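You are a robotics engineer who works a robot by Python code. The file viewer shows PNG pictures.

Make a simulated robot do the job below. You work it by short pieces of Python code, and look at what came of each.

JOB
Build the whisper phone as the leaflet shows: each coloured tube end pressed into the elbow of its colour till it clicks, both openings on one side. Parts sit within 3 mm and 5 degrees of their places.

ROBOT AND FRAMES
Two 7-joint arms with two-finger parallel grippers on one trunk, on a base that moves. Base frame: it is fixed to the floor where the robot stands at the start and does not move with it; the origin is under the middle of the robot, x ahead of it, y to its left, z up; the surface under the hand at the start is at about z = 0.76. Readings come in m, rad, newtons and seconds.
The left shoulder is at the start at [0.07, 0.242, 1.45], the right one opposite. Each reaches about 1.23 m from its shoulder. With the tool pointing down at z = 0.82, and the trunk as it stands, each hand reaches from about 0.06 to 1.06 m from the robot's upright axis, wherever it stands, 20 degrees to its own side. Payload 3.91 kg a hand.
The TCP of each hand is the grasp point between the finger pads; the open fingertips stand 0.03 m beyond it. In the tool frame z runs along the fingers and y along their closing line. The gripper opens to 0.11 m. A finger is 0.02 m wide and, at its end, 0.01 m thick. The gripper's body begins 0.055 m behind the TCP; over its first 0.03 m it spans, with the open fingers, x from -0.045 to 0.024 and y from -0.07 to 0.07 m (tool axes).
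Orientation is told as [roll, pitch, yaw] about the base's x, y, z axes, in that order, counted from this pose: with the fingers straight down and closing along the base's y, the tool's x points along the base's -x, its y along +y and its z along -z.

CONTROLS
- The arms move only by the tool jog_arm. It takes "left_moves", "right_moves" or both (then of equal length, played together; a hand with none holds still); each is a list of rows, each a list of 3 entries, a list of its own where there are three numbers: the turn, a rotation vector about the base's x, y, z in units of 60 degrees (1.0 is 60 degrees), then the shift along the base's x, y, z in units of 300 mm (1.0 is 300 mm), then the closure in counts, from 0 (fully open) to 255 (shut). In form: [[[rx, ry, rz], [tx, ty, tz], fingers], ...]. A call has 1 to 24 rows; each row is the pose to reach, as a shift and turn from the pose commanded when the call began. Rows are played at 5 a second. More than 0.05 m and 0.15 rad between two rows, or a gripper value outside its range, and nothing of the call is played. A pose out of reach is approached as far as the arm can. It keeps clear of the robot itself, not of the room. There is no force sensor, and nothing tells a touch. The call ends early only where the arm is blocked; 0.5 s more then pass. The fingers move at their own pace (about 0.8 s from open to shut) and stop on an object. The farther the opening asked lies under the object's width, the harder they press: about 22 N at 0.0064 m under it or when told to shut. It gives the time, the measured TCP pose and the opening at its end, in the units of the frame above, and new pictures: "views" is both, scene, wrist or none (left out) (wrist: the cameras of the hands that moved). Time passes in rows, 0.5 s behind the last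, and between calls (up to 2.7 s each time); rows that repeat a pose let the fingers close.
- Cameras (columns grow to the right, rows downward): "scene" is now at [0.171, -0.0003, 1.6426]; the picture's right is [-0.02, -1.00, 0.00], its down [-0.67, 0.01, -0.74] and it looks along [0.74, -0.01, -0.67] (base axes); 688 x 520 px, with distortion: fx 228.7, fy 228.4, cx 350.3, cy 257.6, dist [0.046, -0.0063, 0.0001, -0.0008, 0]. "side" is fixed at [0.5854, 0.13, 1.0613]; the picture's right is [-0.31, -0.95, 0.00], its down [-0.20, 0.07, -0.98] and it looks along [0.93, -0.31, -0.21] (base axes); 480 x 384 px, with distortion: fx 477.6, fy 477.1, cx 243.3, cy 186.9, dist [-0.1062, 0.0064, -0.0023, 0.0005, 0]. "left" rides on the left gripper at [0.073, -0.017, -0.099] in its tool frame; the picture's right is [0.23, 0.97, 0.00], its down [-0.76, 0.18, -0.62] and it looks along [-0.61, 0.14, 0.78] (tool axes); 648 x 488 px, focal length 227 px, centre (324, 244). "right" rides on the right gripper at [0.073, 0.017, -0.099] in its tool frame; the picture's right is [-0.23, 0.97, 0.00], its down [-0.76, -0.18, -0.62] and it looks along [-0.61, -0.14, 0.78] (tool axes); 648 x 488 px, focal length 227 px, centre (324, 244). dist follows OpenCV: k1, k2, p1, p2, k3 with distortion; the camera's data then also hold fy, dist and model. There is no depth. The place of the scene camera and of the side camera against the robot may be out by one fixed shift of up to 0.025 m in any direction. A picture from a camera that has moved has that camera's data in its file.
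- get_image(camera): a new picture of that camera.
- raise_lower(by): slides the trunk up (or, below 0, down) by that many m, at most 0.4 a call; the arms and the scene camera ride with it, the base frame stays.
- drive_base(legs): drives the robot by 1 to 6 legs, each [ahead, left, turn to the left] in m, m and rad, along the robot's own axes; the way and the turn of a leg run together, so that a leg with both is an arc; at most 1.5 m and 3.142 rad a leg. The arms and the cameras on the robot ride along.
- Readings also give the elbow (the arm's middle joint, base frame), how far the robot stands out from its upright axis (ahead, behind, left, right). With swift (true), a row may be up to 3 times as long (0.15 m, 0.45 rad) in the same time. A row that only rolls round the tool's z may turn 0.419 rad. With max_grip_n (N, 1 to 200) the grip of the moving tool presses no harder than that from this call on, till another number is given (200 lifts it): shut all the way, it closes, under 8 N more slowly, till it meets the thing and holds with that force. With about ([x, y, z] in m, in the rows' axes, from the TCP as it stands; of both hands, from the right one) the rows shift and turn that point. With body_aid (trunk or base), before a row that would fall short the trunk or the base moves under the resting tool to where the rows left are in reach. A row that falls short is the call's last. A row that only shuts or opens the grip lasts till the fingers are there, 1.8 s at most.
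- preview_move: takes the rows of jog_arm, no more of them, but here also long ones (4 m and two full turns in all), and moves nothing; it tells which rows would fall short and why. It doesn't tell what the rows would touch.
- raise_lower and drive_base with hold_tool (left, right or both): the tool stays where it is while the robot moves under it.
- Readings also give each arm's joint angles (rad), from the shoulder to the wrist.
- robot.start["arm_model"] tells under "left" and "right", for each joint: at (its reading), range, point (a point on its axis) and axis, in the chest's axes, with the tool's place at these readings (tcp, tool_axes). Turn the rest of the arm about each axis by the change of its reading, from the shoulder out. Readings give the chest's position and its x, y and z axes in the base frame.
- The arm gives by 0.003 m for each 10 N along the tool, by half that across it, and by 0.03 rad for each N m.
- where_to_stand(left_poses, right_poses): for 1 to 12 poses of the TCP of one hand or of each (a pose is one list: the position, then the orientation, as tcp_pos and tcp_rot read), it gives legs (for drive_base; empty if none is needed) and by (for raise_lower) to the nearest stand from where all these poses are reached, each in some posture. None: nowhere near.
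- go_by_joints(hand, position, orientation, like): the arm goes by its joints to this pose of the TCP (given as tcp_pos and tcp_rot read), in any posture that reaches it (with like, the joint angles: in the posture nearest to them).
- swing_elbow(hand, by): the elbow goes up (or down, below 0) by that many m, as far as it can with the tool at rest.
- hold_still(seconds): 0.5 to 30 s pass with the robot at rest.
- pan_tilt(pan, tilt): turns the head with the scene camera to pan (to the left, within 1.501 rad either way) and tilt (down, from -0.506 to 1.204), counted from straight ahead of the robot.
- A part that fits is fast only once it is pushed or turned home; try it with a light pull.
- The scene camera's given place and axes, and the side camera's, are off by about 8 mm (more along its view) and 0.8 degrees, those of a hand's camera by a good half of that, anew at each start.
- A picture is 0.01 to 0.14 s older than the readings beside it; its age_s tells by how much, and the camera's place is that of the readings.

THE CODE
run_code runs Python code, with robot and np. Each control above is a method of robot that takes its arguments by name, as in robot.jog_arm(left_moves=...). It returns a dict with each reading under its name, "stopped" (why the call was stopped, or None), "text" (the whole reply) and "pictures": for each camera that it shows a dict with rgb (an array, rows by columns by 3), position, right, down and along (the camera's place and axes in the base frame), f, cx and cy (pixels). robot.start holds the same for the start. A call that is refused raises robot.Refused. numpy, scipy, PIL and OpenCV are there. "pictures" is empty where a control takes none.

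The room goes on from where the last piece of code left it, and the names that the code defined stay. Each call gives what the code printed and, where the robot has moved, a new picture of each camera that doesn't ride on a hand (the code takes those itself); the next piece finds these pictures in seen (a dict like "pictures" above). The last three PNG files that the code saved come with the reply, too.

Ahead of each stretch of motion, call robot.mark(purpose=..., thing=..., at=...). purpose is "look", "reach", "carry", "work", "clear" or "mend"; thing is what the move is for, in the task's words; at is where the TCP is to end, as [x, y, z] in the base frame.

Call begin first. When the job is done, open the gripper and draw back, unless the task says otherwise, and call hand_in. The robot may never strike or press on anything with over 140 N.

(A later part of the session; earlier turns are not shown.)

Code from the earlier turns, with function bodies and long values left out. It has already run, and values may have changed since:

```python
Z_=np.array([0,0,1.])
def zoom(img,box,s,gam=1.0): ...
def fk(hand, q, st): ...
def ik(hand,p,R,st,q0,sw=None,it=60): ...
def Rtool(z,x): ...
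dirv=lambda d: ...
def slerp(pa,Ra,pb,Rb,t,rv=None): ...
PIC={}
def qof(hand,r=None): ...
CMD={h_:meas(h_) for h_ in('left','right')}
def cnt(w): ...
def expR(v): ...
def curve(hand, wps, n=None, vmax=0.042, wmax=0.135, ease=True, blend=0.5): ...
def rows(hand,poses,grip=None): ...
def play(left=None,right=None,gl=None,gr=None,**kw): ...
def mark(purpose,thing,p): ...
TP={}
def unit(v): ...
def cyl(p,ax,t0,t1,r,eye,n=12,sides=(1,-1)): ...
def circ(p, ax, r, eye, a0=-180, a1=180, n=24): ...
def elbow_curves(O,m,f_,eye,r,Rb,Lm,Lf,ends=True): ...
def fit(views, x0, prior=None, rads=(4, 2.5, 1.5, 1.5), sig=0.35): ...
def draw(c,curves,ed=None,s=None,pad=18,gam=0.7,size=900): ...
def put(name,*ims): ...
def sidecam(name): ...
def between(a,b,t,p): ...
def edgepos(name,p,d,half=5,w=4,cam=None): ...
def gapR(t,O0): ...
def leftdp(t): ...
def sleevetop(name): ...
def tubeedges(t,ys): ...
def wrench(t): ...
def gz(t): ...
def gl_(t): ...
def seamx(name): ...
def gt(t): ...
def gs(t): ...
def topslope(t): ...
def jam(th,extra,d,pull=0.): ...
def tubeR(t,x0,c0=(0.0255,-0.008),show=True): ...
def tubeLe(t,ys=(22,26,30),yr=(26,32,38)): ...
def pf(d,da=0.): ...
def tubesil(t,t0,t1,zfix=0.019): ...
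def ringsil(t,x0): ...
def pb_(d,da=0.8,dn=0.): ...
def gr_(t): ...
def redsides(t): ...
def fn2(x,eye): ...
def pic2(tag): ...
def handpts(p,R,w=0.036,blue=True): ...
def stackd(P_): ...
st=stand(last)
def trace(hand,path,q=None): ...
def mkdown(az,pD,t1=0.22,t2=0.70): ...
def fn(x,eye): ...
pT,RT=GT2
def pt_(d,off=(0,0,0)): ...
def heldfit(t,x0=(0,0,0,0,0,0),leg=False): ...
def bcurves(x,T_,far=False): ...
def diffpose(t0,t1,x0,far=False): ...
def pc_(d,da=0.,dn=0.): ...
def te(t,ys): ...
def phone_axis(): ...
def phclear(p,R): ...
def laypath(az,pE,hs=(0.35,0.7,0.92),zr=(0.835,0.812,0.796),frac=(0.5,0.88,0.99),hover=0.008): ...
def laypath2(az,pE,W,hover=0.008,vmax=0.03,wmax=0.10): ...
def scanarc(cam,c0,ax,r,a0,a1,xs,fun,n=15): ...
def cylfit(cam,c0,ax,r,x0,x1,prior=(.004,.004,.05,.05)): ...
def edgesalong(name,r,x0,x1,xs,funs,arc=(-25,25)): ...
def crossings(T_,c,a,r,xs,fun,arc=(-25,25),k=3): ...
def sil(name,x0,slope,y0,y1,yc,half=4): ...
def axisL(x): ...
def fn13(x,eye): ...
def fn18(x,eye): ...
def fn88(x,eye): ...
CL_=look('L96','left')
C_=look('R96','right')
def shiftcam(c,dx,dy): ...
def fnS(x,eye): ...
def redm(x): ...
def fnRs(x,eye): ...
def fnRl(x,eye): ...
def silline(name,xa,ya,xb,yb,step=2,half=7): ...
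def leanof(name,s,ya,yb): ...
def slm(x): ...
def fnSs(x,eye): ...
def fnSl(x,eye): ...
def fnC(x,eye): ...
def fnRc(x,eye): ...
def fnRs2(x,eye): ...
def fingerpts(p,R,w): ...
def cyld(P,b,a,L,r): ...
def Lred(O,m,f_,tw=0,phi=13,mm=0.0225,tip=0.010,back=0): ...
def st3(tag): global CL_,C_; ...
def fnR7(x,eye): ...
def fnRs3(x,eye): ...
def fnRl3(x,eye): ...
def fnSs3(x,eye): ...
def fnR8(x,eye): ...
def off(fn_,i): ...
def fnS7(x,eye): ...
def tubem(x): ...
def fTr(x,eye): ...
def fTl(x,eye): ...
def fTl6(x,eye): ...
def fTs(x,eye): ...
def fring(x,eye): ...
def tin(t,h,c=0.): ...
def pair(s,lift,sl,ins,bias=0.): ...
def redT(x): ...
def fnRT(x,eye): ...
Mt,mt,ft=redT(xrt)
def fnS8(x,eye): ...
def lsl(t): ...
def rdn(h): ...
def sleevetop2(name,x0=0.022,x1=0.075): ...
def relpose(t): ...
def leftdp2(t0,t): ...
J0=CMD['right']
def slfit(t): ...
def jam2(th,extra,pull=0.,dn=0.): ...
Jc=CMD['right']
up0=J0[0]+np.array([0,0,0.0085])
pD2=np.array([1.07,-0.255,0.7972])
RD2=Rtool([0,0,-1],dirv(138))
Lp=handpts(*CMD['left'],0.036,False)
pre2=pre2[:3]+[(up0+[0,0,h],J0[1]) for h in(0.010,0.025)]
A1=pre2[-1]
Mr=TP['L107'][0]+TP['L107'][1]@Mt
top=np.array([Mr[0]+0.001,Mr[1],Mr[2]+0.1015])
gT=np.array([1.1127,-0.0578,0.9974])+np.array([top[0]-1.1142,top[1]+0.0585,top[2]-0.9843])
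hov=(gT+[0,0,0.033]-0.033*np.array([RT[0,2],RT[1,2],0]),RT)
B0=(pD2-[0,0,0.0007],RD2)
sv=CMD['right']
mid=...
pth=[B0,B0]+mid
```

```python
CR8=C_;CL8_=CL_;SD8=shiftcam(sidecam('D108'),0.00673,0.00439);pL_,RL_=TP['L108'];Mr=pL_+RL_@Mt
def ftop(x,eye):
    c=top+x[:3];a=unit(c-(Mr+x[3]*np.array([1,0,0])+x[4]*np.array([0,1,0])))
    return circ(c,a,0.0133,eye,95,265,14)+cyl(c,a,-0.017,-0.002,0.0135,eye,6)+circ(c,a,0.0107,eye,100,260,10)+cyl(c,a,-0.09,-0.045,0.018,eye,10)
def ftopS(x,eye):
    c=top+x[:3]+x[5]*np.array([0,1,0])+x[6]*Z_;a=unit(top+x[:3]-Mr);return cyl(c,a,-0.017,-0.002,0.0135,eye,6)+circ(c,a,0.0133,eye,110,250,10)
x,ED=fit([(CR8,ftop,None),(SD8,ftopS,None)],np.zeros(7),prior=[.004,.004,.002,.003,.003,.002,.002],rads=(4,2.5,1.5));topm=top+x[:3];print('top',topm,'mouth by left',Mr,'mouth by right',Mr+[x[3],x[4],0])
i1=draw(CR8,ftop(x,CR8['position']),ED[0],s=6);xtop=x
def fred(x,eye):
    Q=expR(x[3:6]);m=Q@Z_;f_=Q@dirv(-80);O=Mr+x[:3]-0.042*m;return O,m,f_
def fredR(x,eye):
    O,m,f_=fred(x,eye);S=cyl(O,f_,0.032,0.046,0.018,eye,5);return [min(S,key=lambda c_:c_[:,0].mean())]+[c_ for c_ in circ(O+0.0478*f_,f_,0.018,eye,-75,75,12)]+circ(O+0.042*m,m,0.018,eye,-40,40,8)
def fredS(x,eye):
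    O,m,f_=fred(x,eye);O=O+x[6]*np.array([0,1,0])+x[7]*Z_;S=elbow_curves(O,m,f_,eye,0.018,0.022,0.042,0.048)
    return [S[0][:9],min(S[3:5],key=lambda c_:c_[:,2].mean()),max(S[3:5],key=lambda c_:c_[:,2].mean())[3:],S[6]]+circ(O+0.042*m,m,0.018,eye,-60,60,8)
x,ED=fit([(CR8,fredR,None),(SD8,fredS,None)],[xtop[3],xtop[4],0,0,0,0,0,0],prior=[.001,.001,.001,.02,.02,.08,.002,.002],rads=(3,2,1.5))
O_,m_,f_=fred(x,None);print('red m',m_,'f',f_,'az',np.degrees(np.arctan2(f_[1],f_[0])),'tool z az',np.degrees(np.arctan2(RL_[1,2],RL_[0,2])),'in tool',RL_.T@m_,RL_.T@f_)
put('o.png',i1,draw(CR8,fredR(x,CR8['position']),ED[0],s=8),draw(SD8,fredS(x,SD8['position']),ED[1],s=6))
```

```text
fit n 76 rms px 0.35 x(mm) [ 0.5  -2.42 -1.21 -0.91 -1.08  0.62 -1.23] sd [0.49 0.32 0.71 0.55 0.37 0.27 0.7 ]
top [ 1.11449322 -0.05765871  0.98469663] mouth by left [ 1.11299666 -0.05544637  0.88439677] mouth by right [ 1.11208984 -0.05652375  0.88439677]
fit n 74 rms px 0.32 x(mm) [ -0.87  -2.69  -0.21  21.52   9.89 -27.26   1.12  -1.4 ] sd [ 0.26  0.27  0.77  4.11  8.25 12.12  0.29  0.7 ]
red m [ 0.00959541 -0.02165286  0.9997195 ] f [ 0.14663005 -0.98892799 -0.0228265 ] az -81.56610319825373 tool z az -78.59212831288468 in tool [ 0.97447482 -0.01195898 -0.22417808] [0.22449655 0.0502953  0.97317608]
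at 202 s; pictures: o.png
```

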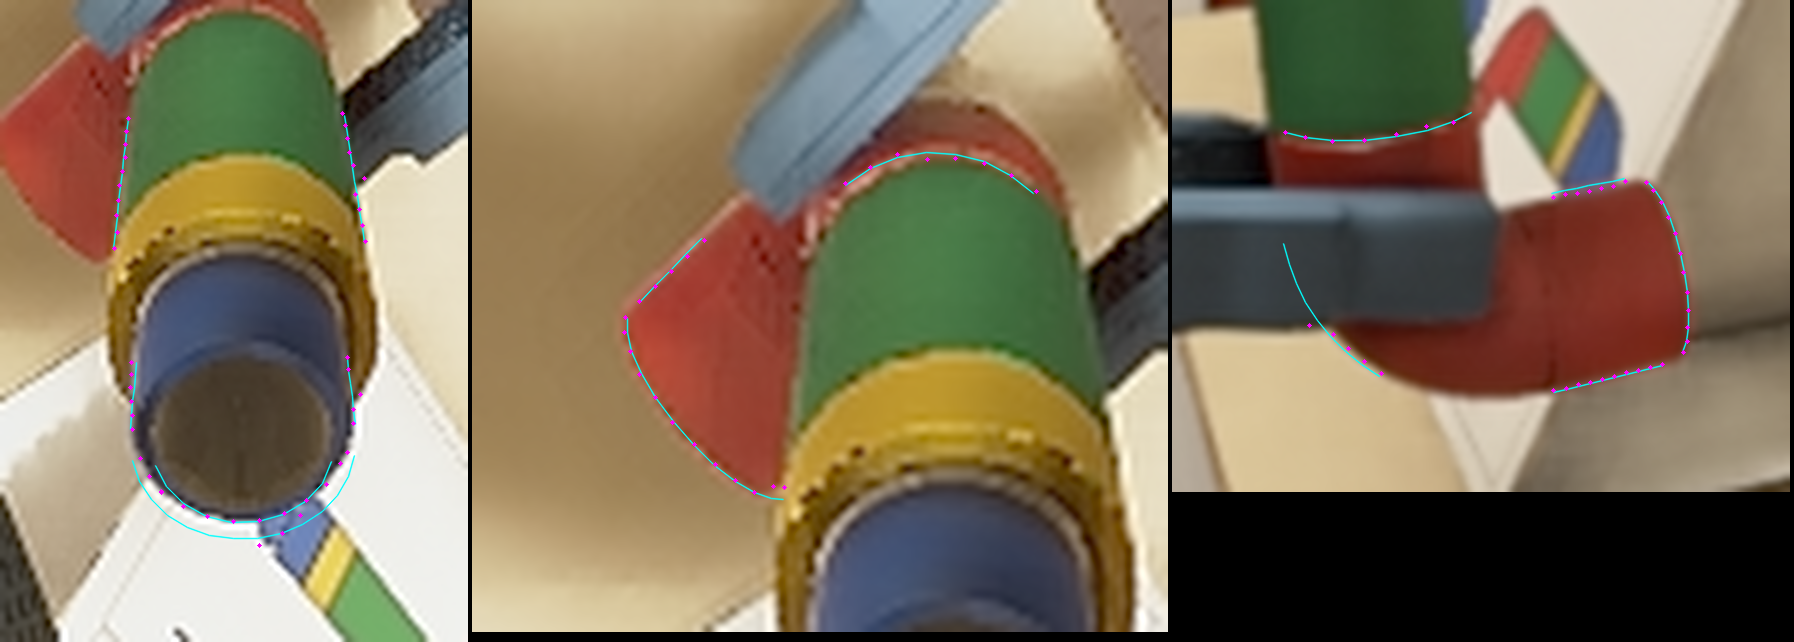

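```python
def ftop(x,eye):
    c=top+x[:3];a=unit(c-(Mr+x[3]*np.array([1,0,0])+x[4]*np.array([0,1,0])))
    return circ(c-0.0004*a,a,0.0134,eye,100,260,14)+cyl(c,a,-0.017,-0.002,0.0135,eye,6)+cyl(c,a,-0.09,-0.045,0.018,eye,10)+circ(c-0.020*a,a,0.0135,eye,-60,60,10)
x,ED=fit([(CR8,ftop,None),(SD8,ftopS,None)],[-0.002,-0.0015,-0.001,-0.001,-0.001,0,-0.001],prior=[.004,.004,.002,.003,.003,.002,.002],rads=(2,1.5,1.5));topm=top+x[:3];print('top',topm,'mouth by right',Mr+[x[3],x[4],0]);xtop=x
put('o.png',draw(CR8,ftop(x,CR8['position']),ED[0],s=6),draw(SD8,ftopS(x,SD8['position']),ED[1],s=10))
pR_,RR_=TP['R108'];print(pR_,CMD['right'][0],RR_.T@(topm-pR_))
# same measure at the last time, for the grip depth
T5_=TP['R85'];print('then: top in tool',T5_[1].T@(np.array([1.1142,-0.0585,0.9843])-T5_[0]))
```

```text
fit n 82 rms px 0.31 x(mm) [-1.57 -1.39 -2.4  -0.07 -1.53 -0.14 -0.03] sd [0.41 0.27 0.6  0.51 0.34 0.25 0.61]
top [ 1.11242542 -0.05662791  0.98350744] mouth by right [ 1.1129247  -0.05697923  0.88439677]
[ 1.11038899 -0.05308644  1.03359828] [ 1.10979367 -0.05355016  1.03200964] [ 0.00115743 -0.00237162  0.05018782]
then: top in tool [-4.47106198e-04 -9.31396745e-05  1.31673446e-02]
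at 202 s; pictures: o.png
```

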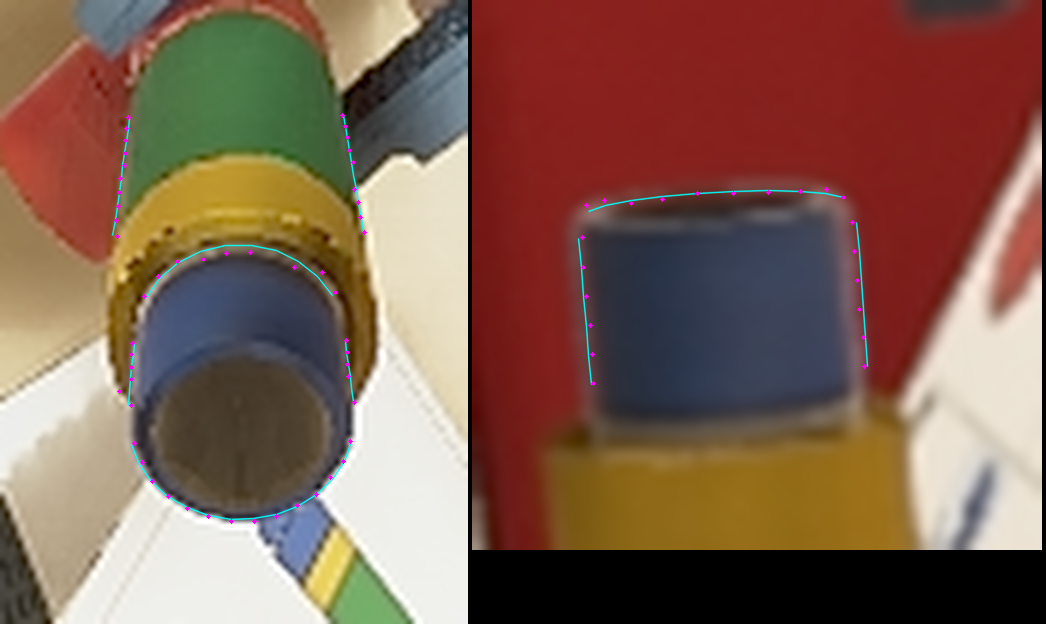

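```python
topm[2]=0.9843
gA=topm-RR_@np.array([0.0,0,0.0135]);gC=gA-np.array([0.0004,0.0004,0.001]);print(gA)
c0=CMD['right'][0];pth=[(c0+(gC-c0)*np.array([s,s,t]),RT) for s,t in((.6,.25),(.9,.6),(1,.88),(1,1),(1,1),(1,1))]
mark('reach','tube: grip its top',gC)
r=play(right=pth,gr=[cnt(0.046),cnt(0.042),cnt(0.04),cnt(0.04),cnt(0.036),255])
st3('109');print(TP['R109'][0],leftdp2('108','109'))
put('o.png',zoom(CL_['f32'],(230,0,480,320),2,0.6),zoom(C_['f32'],(250,110,390,290),5,0.6),zoom(PIC['D109']['f32'],(0,130,80,230),7,0.6))
```

```text
[ 1.11136703 -0.05616787  0.99775058]
t 204.3 stopped: None stand [ 0.781  0.311 -0.598  1.45 ]
  left [ 1.1086 -0.038   0.869 ] err [-3.1 -0.9  1.3] [ 0.05 -0.13 -0.26] w 0.0355 q [-0.421  0.016 -0.463  1.979 -2.416  0.433 -0.942] sw -18 clr 0.099 table
  right [ 1.112  -0.0572  0.9979] err [ 1.1 -0.6  1.1] [-0.25 -0.01 -0.2 ] w 0.0257 q [ 0.621  0.789 -1.173  2.328  0.796 -1.702  1.082] sw 65 clr 0.07 blend
["right joints allow a turn about the tool's z of: [2.269, -4.712]"]
[ 1.11191306 -0.0570889   0.99810004] (array([ 0.2 ,  0.12, -0.2 ]), array([0.05, 0.02, 0.  ]))
at 204 s; pictures: scene, side, o.png
```

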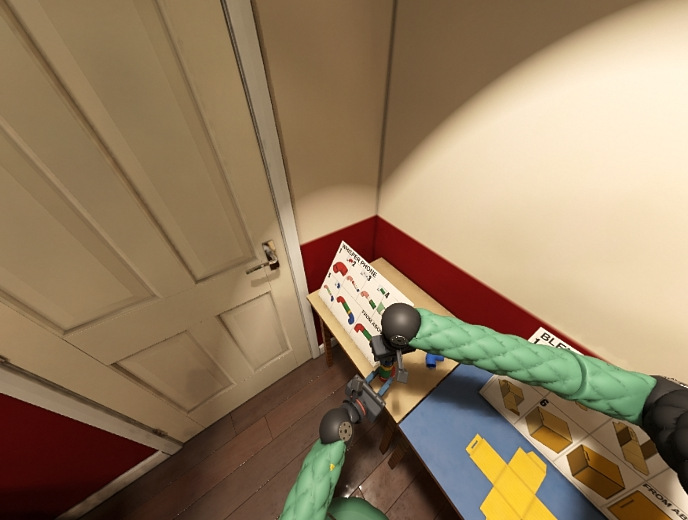

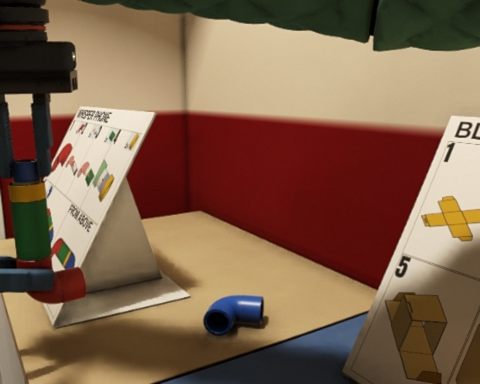

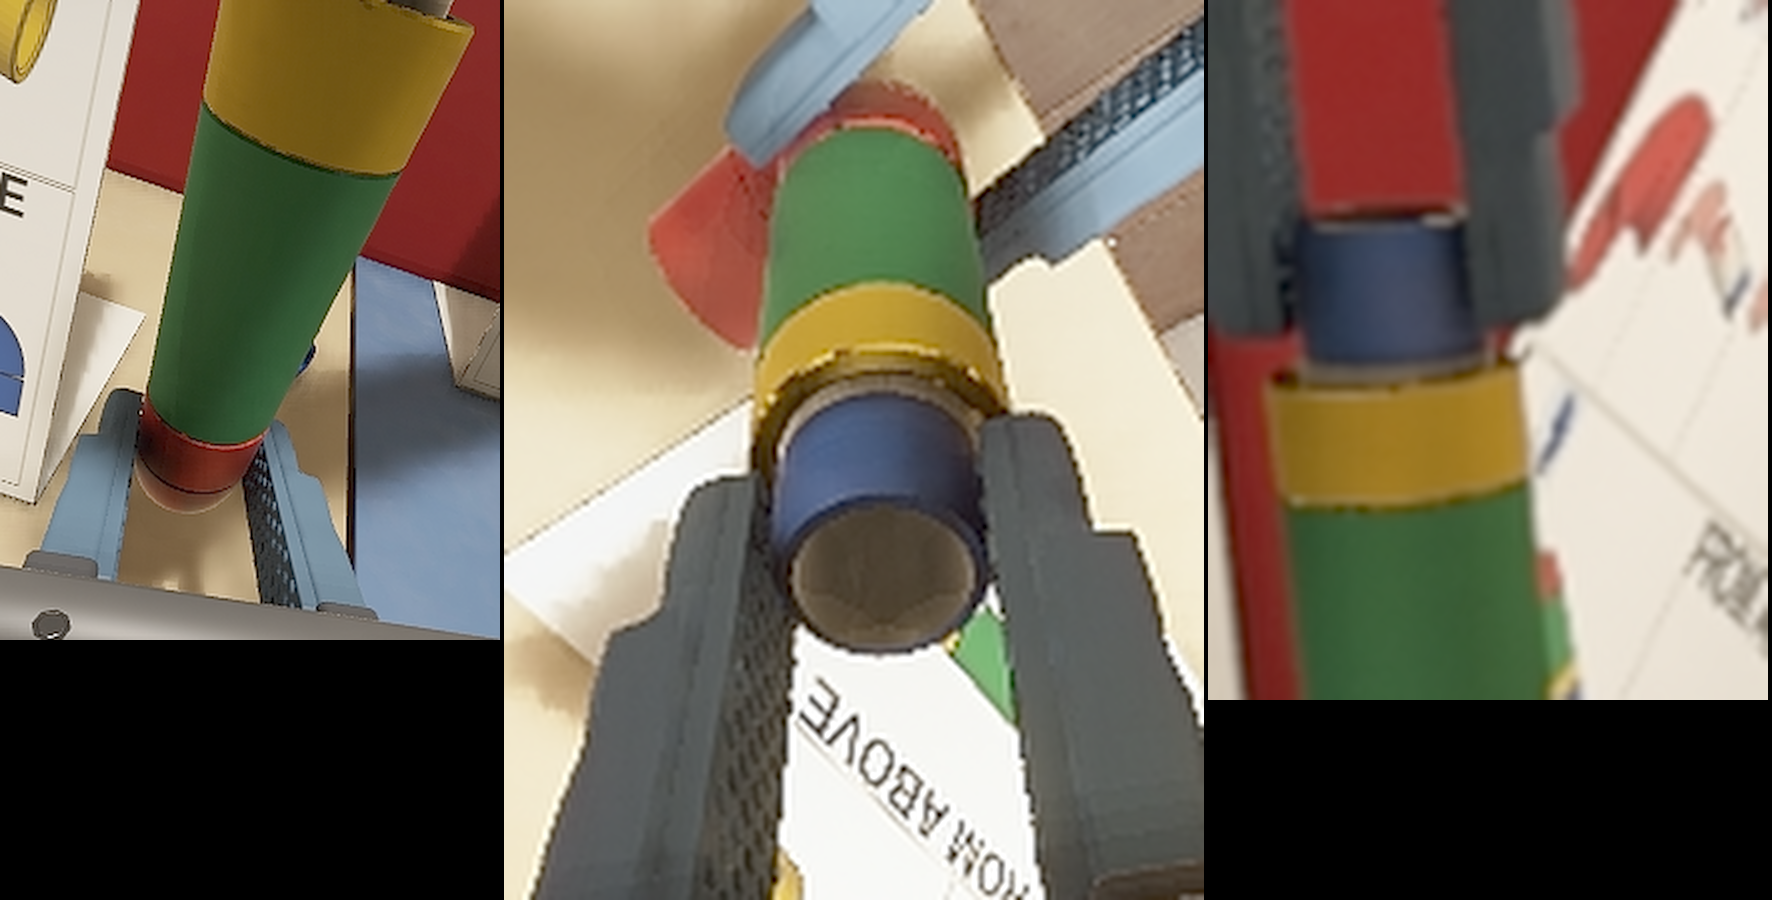

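```python
T0=CMD['right']
def ptt(d,dy=0.): return (T0[0]+np.array([0,0,d*1e-3])+dy*1e-3*RT[:,1],RT)
mark('work','red tube end: press into the red elbow till it clicks',ptt(-6.5)[0])
r=play(right=[ptt(-2),ptt(-4.5),ptt(-6.5)])
st3('110')
def sidestrip(t):
    im=PIC['D'+t]['f32'];out=[]
    for x0 in(22,25,28):
        col=im[150:215,x0-1:x0+2].mean(1);b=col[:,2]-col[:,0];g=col[:,0]-col[:,1]
        ys=np.arange(150,215.);yi=np.arange(150,214,0.05);bi=np.interp(yi,ys,b);gi=np.interp(yi,ys,g)
        mb=bi.max();j=np.argmax(bi);k=j+np.argmax(bi[j:]<0.35*mb);k0=j-np.argmax(bi[:j][::-1]<0.0)
        j2=k+np.argmax(gi[k:]);k2=j2+np.argmax(gi[j2:]<0)
        out.append((yi[k0],yi[k],yi[k2]))
    o=np.mean(out,0);return np.round([o[0],o[1],o[2],(o[2]-o[1])*1.12,(o[2]-o[0])*1.12],2)
for t in('108','109','110'): print(t,sidestrip(t),leftdp2('108',t),TP['R'+t][0])
put('o.png',zoom(C_['f32'],(250,110,390,290),5,0.6),zoom(PIC['D109']['f32'],(0,130,80,230),7,0.6),zoom(PIC['D110']['f32'],(0,130,80,230),7,0.6))
```

```text
t 205.2 stopped: None stand [ 0.781  0.311 -0.598  1.45 ]
  left [ 1.1099 -0.0385  0.8654] err [-1.8 -1.4 -2.3] [ 0.46 -0.16 -0.27] w 0.0355 q [-0.421  0.012 -0.461  1.976 -2.421  0.436 -0.942] sw -18 clr 0.098 table
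  right [ 1.1116 -0.0562  0.9948] err [0.7 0.4 4.5] [-0.09 -0.07 -0.24] w 0.0257 q [ 0.616  0.789 -1.175  2.325  0.789 -1.698  1.08 ] sw 64 clr 0.07 blend
["right joints allow a turn about the tool's z of: [2.269, -4.712]"]
108 [161.33 180.47 202.08  24.21  45.64] (array([ 0., -0., -0.]), array([-0., -0., -0.])) [ 1.11038899 -0.05308644  1.03359828]
109 [161.4  180.75 202.52  24.38  46.05] (array([ 0.2 ,  0.12, -0.2 ]), array([0.05, 0.02, 0.  ])) [ 1.11191306 -0.0570889   0.99810004]
110 [165.   183.93 204.72  23.28  44.48] (array([-0.04,  0.25, -2.44]), array([ 0.37, -0.01,  0.  ])) [ 1.11203055 -0.05648015  0.99490798]
at 205 s; pictures: scene, side, o.png
```

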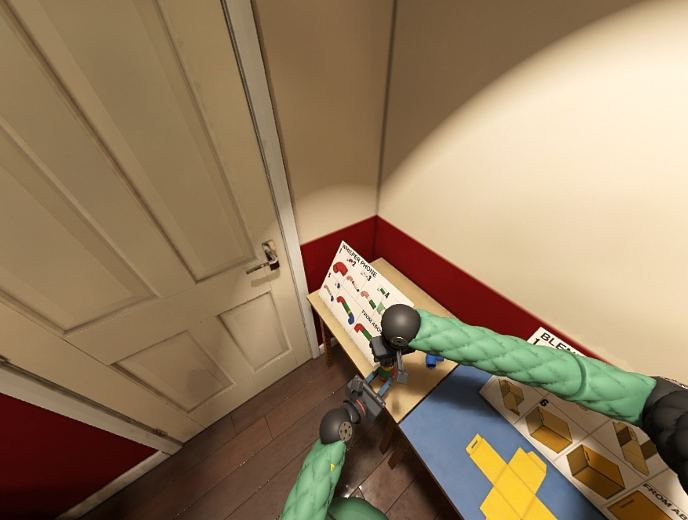

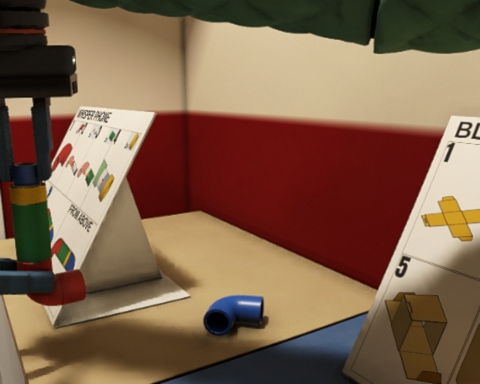

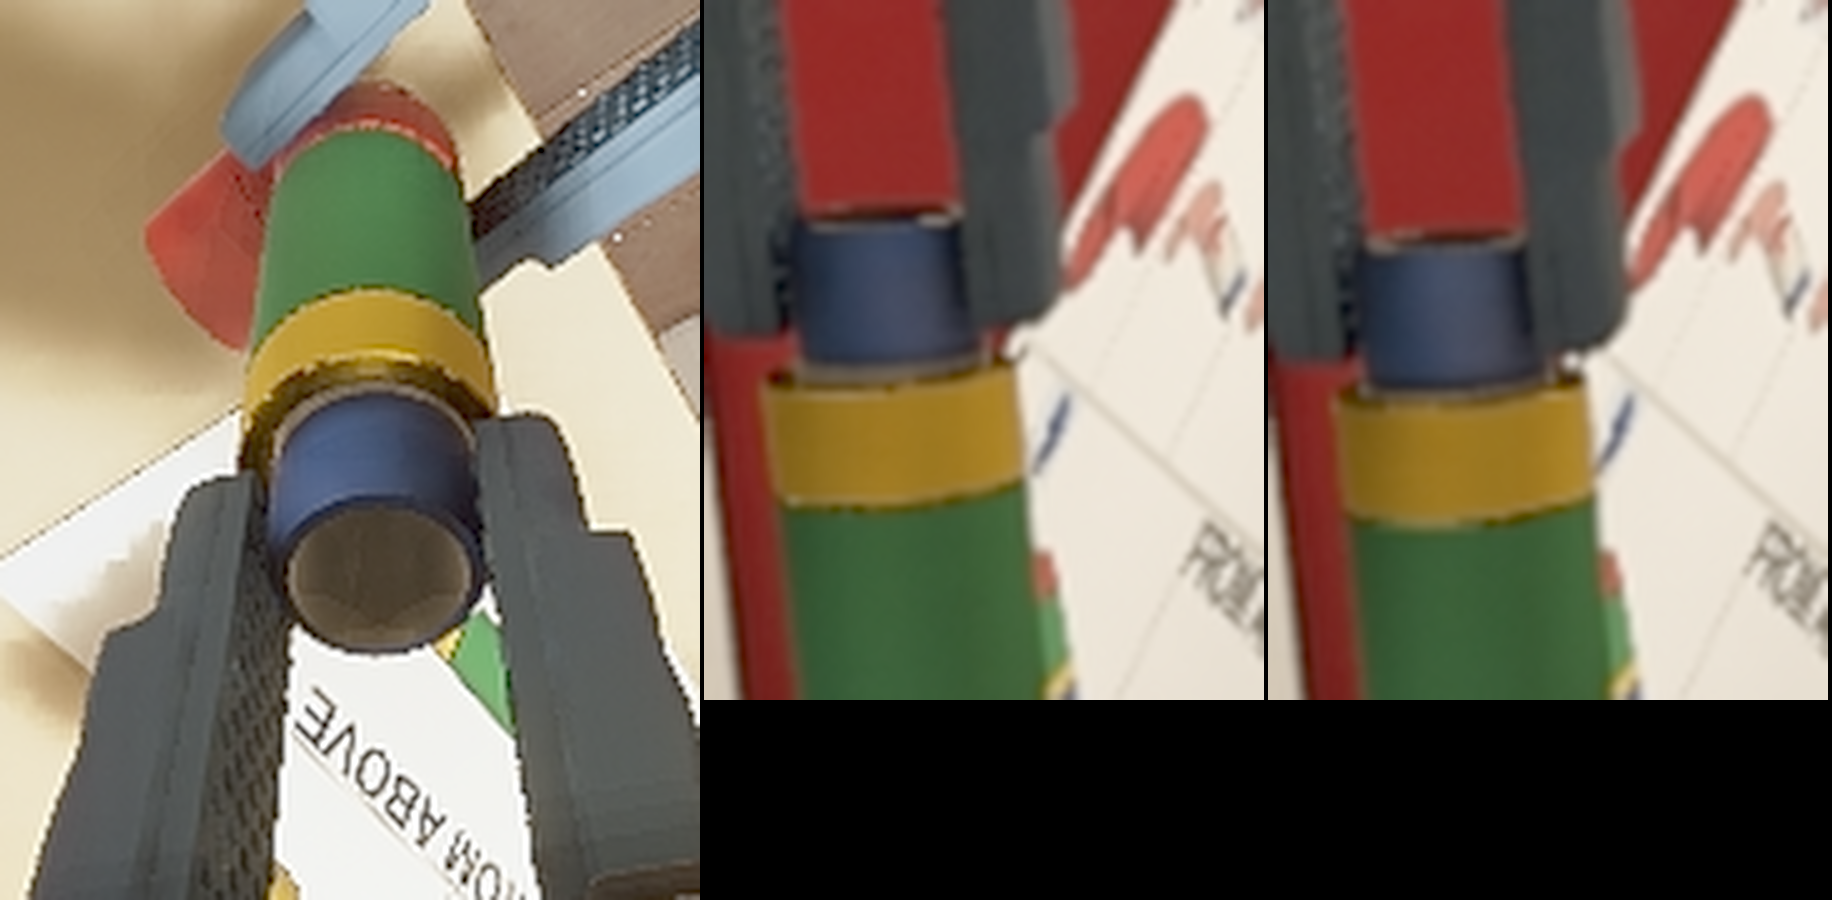

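```python
mark('clear','tube: let go',ptt(-1.8)[0])
r=play(right=[ptt(-4),ptt(-1.8),ptt(-1.8),ptt(-1.8)],gr=[255,255,255,cnt(0.034)])
st3('111')
for t in('109','110','111'): print(t,sidestrip(t),leftdp2('108',t),TP['R'+t][0])
def ringL(t): return np.round([edgepos('L'+t,(345,25),(1,0.15),9,3),edgepos('L'+t,(450,45),(1,0.5),9,3),edgepos('L'+t,(452,3),(1,0.4),9,1)],2)
for t in('103','108','109','110','111'): print(t,ringL(t))
put('o.png',zoom(C_['f32'],(250,110,390,290),5,0.6),zoom(PIC['D111']['f32'],(0,130,80,230),7,0.6),zoom(CL_['f32'],(320,0,480,110),4,0.6))
```

```text
t 206.5 stopped: None stand [ 0.781  0.311 -0.598  1.45 ]
  left [ 1.11   -0.0383  0.868 ] err [-1.7 -1.2  0.3] [ 0.11 -0.14 -0.09] w 0.0355 q [-0.421  0.016 -0.463  1.979 -2.416  0.433 -0.942] sw -18 clr 0.099 table
  right [ 1.1108 -0.0572  0.9967] err [-0.2 -0.7  1.7] [-0.01  0.14 -0.24] w 0.0337 q [ 0.616  0.789 -1.173  2.325  0.796 -1.7    1.08 ] sw 64 clr 0.07 blend
["right joints allow a turn about the tool's z of: [2.269, -4.712]"]
109 [161.4  180.75 202.52  24.38  46.05] (array([ 0.2 ,  0.12, -0.2 ]), array([0.05, 0.02, 0.  ])) [ 1.11191306 -0.0570889   0.99810004]
110 [165.   183.93 204.72  23.28  44.48] (array([-0.04,  0.25, -2.44]), array([ 0.37, -0.01,  0.  ])) [ 1.11203055 -0.05648015  0.99490798]
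111 [162.43 181.2  201.85  23.13  44.15] (array([0.12, 0.08, 0.19]), array([-0.05, -0.01,  0.04])) [ 1.11101822 -0.05688754  0.996765  ]
103 [-7.89  2.99  1.45]
108 [-6.93 -0.54  1.48]
109 [-8.18  1.27  2.58]
110 [-8.37  2.14  3.21]
111 [-8.32  2.2   3.22]
at 207 s; pictures: scene, side, o.png
```

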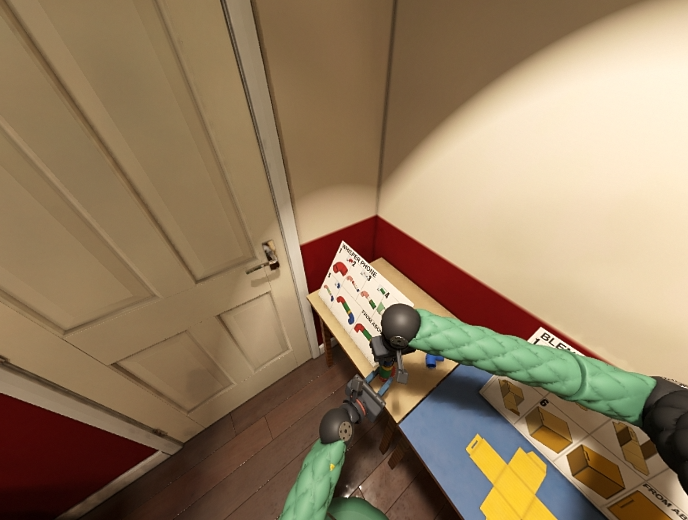

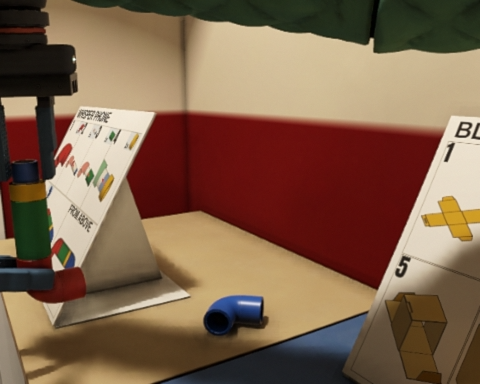

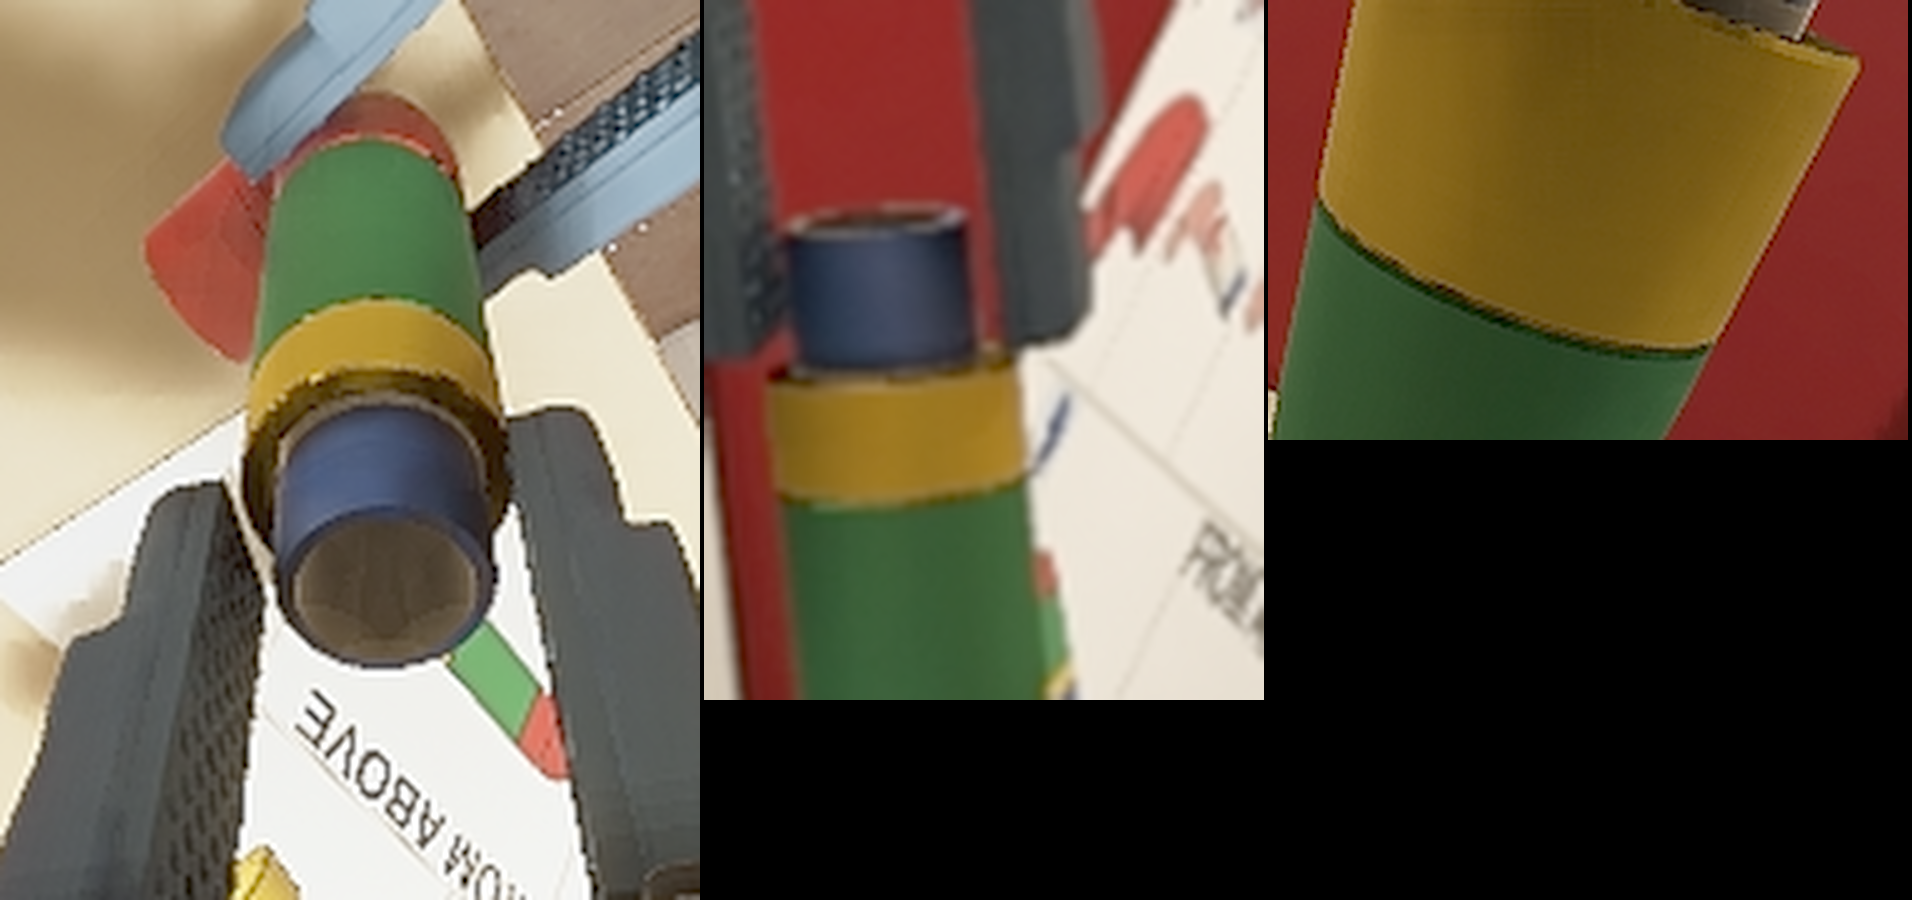

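```python
mark('work','red tube end: check the click with a light nudge',ptt(-0.8,-5.8)[0])
r=play(right=[ptt(-1.2,-3),ptt(-0.8,-5.8)])
st3('112')
def sidex(t):
    return np.round([edgepos('D'+t,(12.3,172),(1,0),5,3),edgepos('D'+t,(12.5,215),(1,0.06),5,4),edgepos('D'+t,(17.5,250),(1,0.06),4,4),edgepos('D'+t,(86,285),(1,0),3,3),edgepos('D'+t,(75,297),(0.25,1),3,4),edgepos('D'+t,(10,267.5),(0,1),3,4)],2)
for t in('111','112'): print(t,leftdp2('108',t),TP['R'+t][0],ringL(t),sidex(t),np.round([edgepos('L'+t,(325,245.5),(0,1),3,4),edgepos('L'+t,(325,255),(0,1),3,3)],2))
put('o.png',zoom(C_['f32'],(250,110,390,290),4,0.6),zoom(PIC['D111']['f32'],(0,140,100,310),5,0.6),zoom(PIC['D112']['f32'],(0,140,100,310),5,0.6))
```

```text
t 207.2 stopped: None stand [ 0.781  0.31  -0.597  1.45 ]
  left [ 1.1098 -0.0384  0.8677] err [-1.9 -1.2 -0. ] [ 0.06 -0.18 -0.15] w 0.0355 q [-0.421  0.016 -0.463  1.979 -2.417  0.433 -0.942] sw -18 clr 0.099 table
  right [ 1.1106 -0.0641  0.9977] err [ 1.6 -2.1  1.7] [-0.01  0.14 -0.24] w 0.0337 q [ 0.616  0.801 -1.168  2.327  0.803 -1.695  1.073] sw 65 clr 0.07 blend
["right joints allow a turn about the tool's z of: [2.269, -4.712]"]
111 (array([0.12, 0.08, 0.19]), array([-0.05, -0.01,  0.04])) [ 1.11101822 -0.05688754  0.996765  ] [-8.32  2.2   3.22] [-4.34 -0.8  -1.87 -0.67  1.58  0.21] [1.02 1.58]
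112 (array([ 0.08,  0.01, -0.1 ]), array([ 0.04, -0.  ,  0.  ])) [ 1.1101918  -0.06345083  0.99736661] [-6.32  3.18  5.91] [-1.47  0.   -1.8  -0.63  1.95  0.75] [1.04 1.57]
at 207 s; pictures: scene, side, o.png
```

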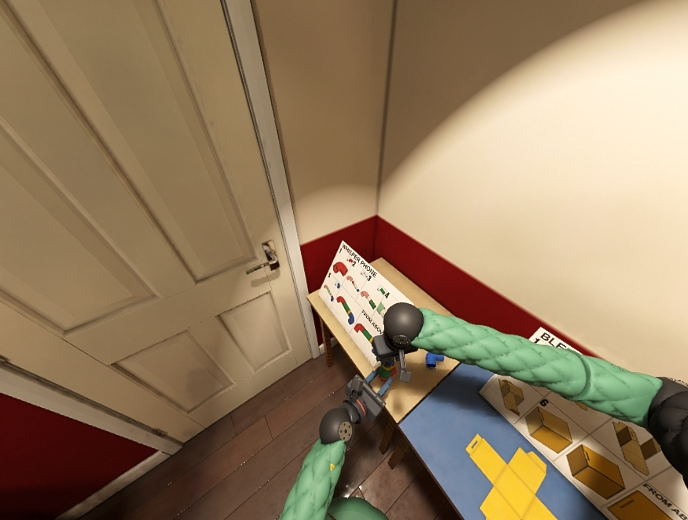

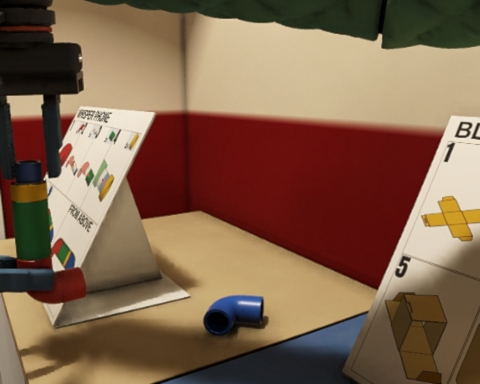

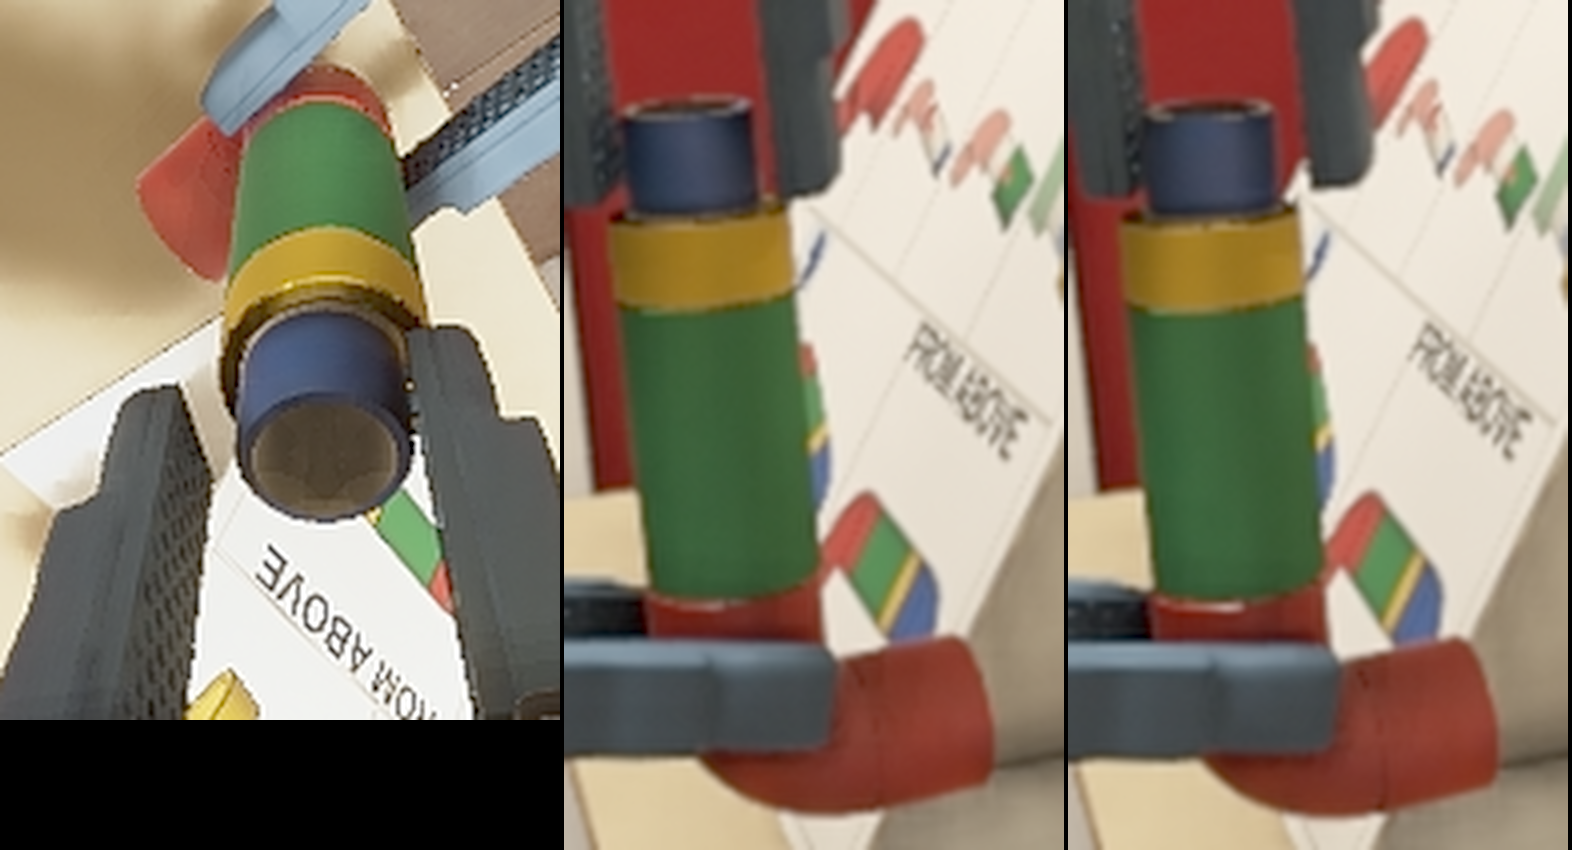

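```python
mark('work','red tube end: check it with a light pull',ptt(2.2,0.6)[0])
r=play(right=[ptt(-0.8,-2),ptt(-0.8,0.8),ptt(-0.8,0.8),ptt(-0.8,0.8)],gr=[cnt(0.034),cnt(0.034),cnt(0.034),255])
st3('113')
r=play(right=[ptt(0.8,0.8),ptt(2.4,0.8)])
st3('114')
for t in('109','111','113','114'): print(t,sidestrip(t),leftdp2('108',t),TP['R'+t][0],ringL(t))
put('o.png',*[zoom(PIC['D'+t]['f32'],(0,130,80,230),5,0.6) for t in('111','113','114')])
```

```text
t 208.8 stopped: None stand [ 0.781  0.311 -0.598  1.45 ]
  left [ 1.11   -0.0381  0.8676] err [-1.7 -1.  -0.1] [ 0.06 -0.16 -0.2 ] w 0.0355 q [-0.421  0.016 -0.463  1.979 -2.416  0.433 -0.942] sw -18 clr 0.099 table
  right [ 1.1108 -0.0565  0.9956] err [-0.5 -0.7 -0.4] [ 0.01  0.2  -0.18] w 0.0256 q [ 0.616  0.787 -1.173  2.325  0.796 -1.703  1.082] sw 64 clr 0.07 blend
["right joints allow a turn about the tool's z of: [2.269, -4.712]"]
t 209.7 stopped: None stand [ 0.781  0.311 -0.598  1.45 ]
  left [ 1.1089 -0.0375  0.8699] err [-2.8 -0.4  2.2] [-0.15 -0.33  0.01] w 0.0355 q [-0.421  0.017 -0.464  1.981 -2.414  0.431 -0.944] sw -18 clr 0.101 table
  right [ 1.1108 -0.0565  0.9992] err [-0.5 -0.7  0. ] [-0.12 -0.   -0.24] w 0.0256 q [ 0.616  0.789 -1.171  2.33   0.794 -1.705  1.084] sw 64 clr 0.07 blend
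["right joints allow a turn about the tool's z of: [2.269, -4.712]"]
109 [161.4  180.75 202.52  24.38  46.05] (array([ 0.2 ,  0.12, -0.2 ]), array([0.05, 0.02, 0.  ])) [ 1.11191306 -0.0570889   0.99810004] [-8.18  1.27  2.58]
111 [162.43 181.2  201.85  23.13  44.15] (array([0.12, 0.08, 0.19]), array([-0.05, -0.01,  0.04])) [ 1.11101822 -0.05688754  0.996765  ] [-8.32  2.2   3.22]
113 [162.52 181.58 202.52  23.45  44.8 ] (array([ 0.21,  0.23, -0.21]), array([0.01, 0.01, 0.01])) [ 1.11090548 -0.05698093  0.99603627] [-8.3   2.19  3.22]
114 [161.28 180.17 201.03  23.37  44.52] (array([-0.13,  0.27,  1.27]), array([-0.16, -0.13, -0.01])) [ 1.11018927 -0.05658079  0.99887528] [-8.28  2.25  3.31]
at 210 s; pictures: scene, side, o.png
```

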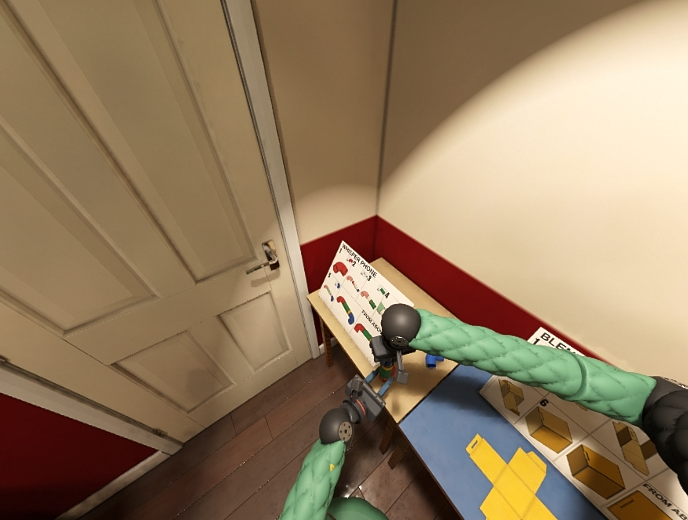

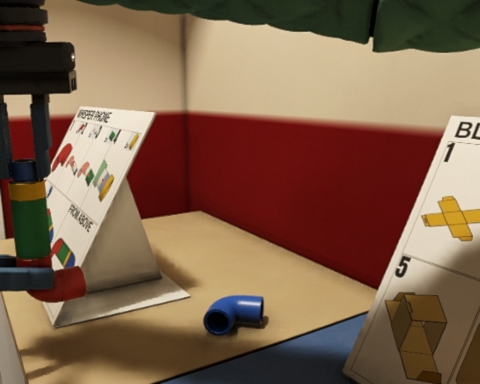

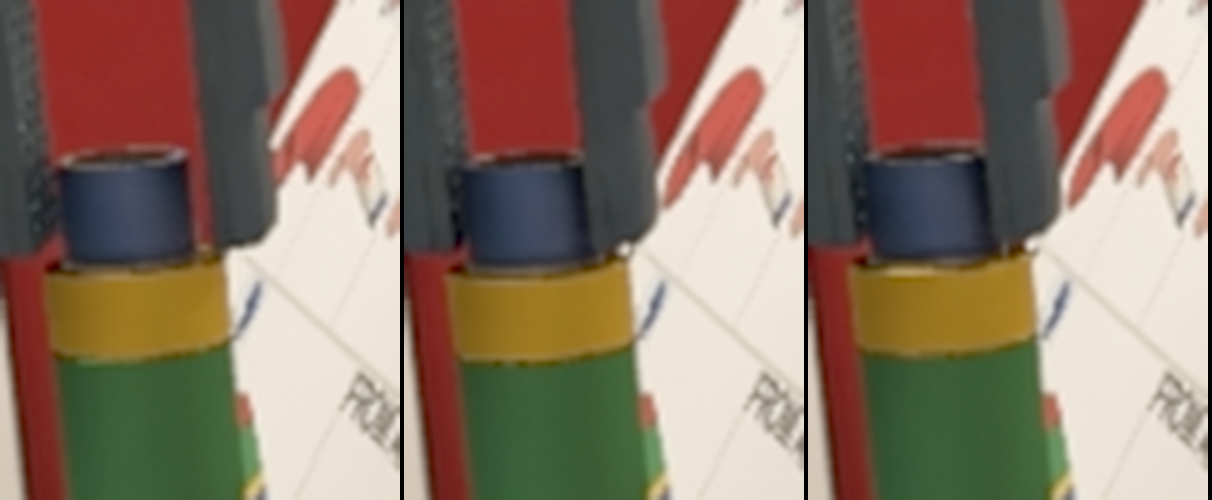

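```python
mt=unit(np.array([0.973,-0.005,-0.231]));ft=unit(np.array([0.231,0.04,0.972]));ft=unit(ft-mt*(ft@mt));ET=np.c_[mt,ft,np.cross(mt,ft)]
def Lfor(M,azf=-80,tilt=90,):
    f_=dirv(azf);m=Z_*np.cos(np.radians(tilt))+dirv(azf+90)*np.sin(np.radians(tilt));R=np.c_[m,f_,np.cross(m,f_)]@ET.T
    return np.array(M)-R@Mt,R
def forearm_gap(q):
    pts=fk('left',q,st)[2];t=np.linspace(0,1,30)[:,None];P=pts[3]+(pts[5]-pts[3])*t;return np.linalg.norm(P[:,:2]-st[:2],axis=1).min()
print('now',np.round(qof('left'),2),round(forearm_gap(qof('left')),3))
for nm,pose in(('now',CMD['left']),('flat',Lfor([1.02,-0.055,0.805],-80,86))):
    q=qof('left')
    if nm=='flat':
        for t in np.linspace(0,1,12): q,e=ik('left',*slerp(*CMD['left'],*pose,t),st,q,np.radians(-18))
    for sw in(-18,-10,0,10,20,30,45):
        q,e=ik('left',*pose,st,q,np.radians(sw));print(nm,sw,np.round(q,2),round(e,4),round(forearm_gap(q),3))
for M_ in([1.02,-0.055,0.805],[1.06,-0.055,0.84]):
    pth=curve('left',[Lfor([1.05,-0.055,0.875],-80,55),Lfor(M_,-80,86)]);print(len(pth));trace('left',pth);print(robot.preview_move(left_moves=rows('left',pth))['text'][:700])
```

```text
now [-0.42  0.02 -0.46  1.98 -2.41  0.43 -0.94] 0.162
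now -18 [-0.42  0.01 -0.45  1.97 -2.4   0.44 -0.96] 0.0001 0.162
now -10 [-0.37  0.11 -0.54  1.97 -2.54  0.37 -0.72] 0.0001 0.194
now 0 [-0.29  0.22 -0.65  1.97 -2.85  0.3  -0.3 ] 0.0 0.231
now 10 [-0.2   0.33 -0.78  1.98 -2.86  0.29  0.19] 0.1142 0.264
now 20 [-0.08  0.42 -0.93  2.   -2.86  0.36  0.64] 0.2177 0.29
now 30 [ 0.06  0.51 -1.11  2.04 -2.86  0.48  0.95] 0.2851 0.306
now 45 [ 0.32  0.59 -1.43  2.11 -2.86  0.7   1.27] 0.341 0.306
flat -18 [-0.41  0.1  -0.59  1.77 -1.45  0.43 -0.38] 0.0 0.158
flat -10 [-0.34  0.18 -0.7   1.77 -1.31  0.32 -0.44] 0.0001 0.182
flat 0 [-0.25  0.28 -0.83  1.77 -0.99  0.19 -0.66] 0.0001 0.209
flat 10 [-0.14  0.36 -0.98  1.77 -0.1   0.11 -1.46] 0.0001 0.233
flat 20 [-0.02  0.42 -1.15  1.77  0.91  0.18 -2.37] 0.0002 0.252
flat 30 [ 0.12  0.46 -1.32  1.77  1.28  0.3  -2.64] 0.0 0.266
flat 45 [ 0.33  0.48 -1.6   1.77  1.52  0.51 -2.73] 0.0 0.278
13
[(-18, 98, 'ta'), (-20, 99, 'ta'), (-22, 95, 'ta'), (-24, 90, 'ta'), (-26, 86, 'ta'), (-28, 82, 'ta'), (-30, 77, 'ta'), (-32, 71, 'ta'), (-34, 61, 'ta'), (-35, 51, 'ta'), (-37, 43, 'ta'), (-39, 38, 'ta'), (-40, 37, 'ta')] [-0.53 -0.15 -0.35  1.77 -1.68  0.73 -0.38]
every row is in reach
13
[(-18, 98, 'ta'), (-20, 99, 'ta'), (-22, 95, 'ta'), (-24, 90, 'ta'), (-26, 86, 'ta'), (-28, 82, 'ta'), (-30, 78, 'ta'), (-32, 73, 'ta'), (-33, 67, 'ta'), (-33, 60, 'ta'), (-34, 54, 'ta'), (-34, 50, 'ta'), (-34, 47, 'ta')] [-0.5  -0.15 -0.31  1.85 -1.76  0.77 -0.24]
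every row is in reach
at 210 s; pictures: scene, side
```

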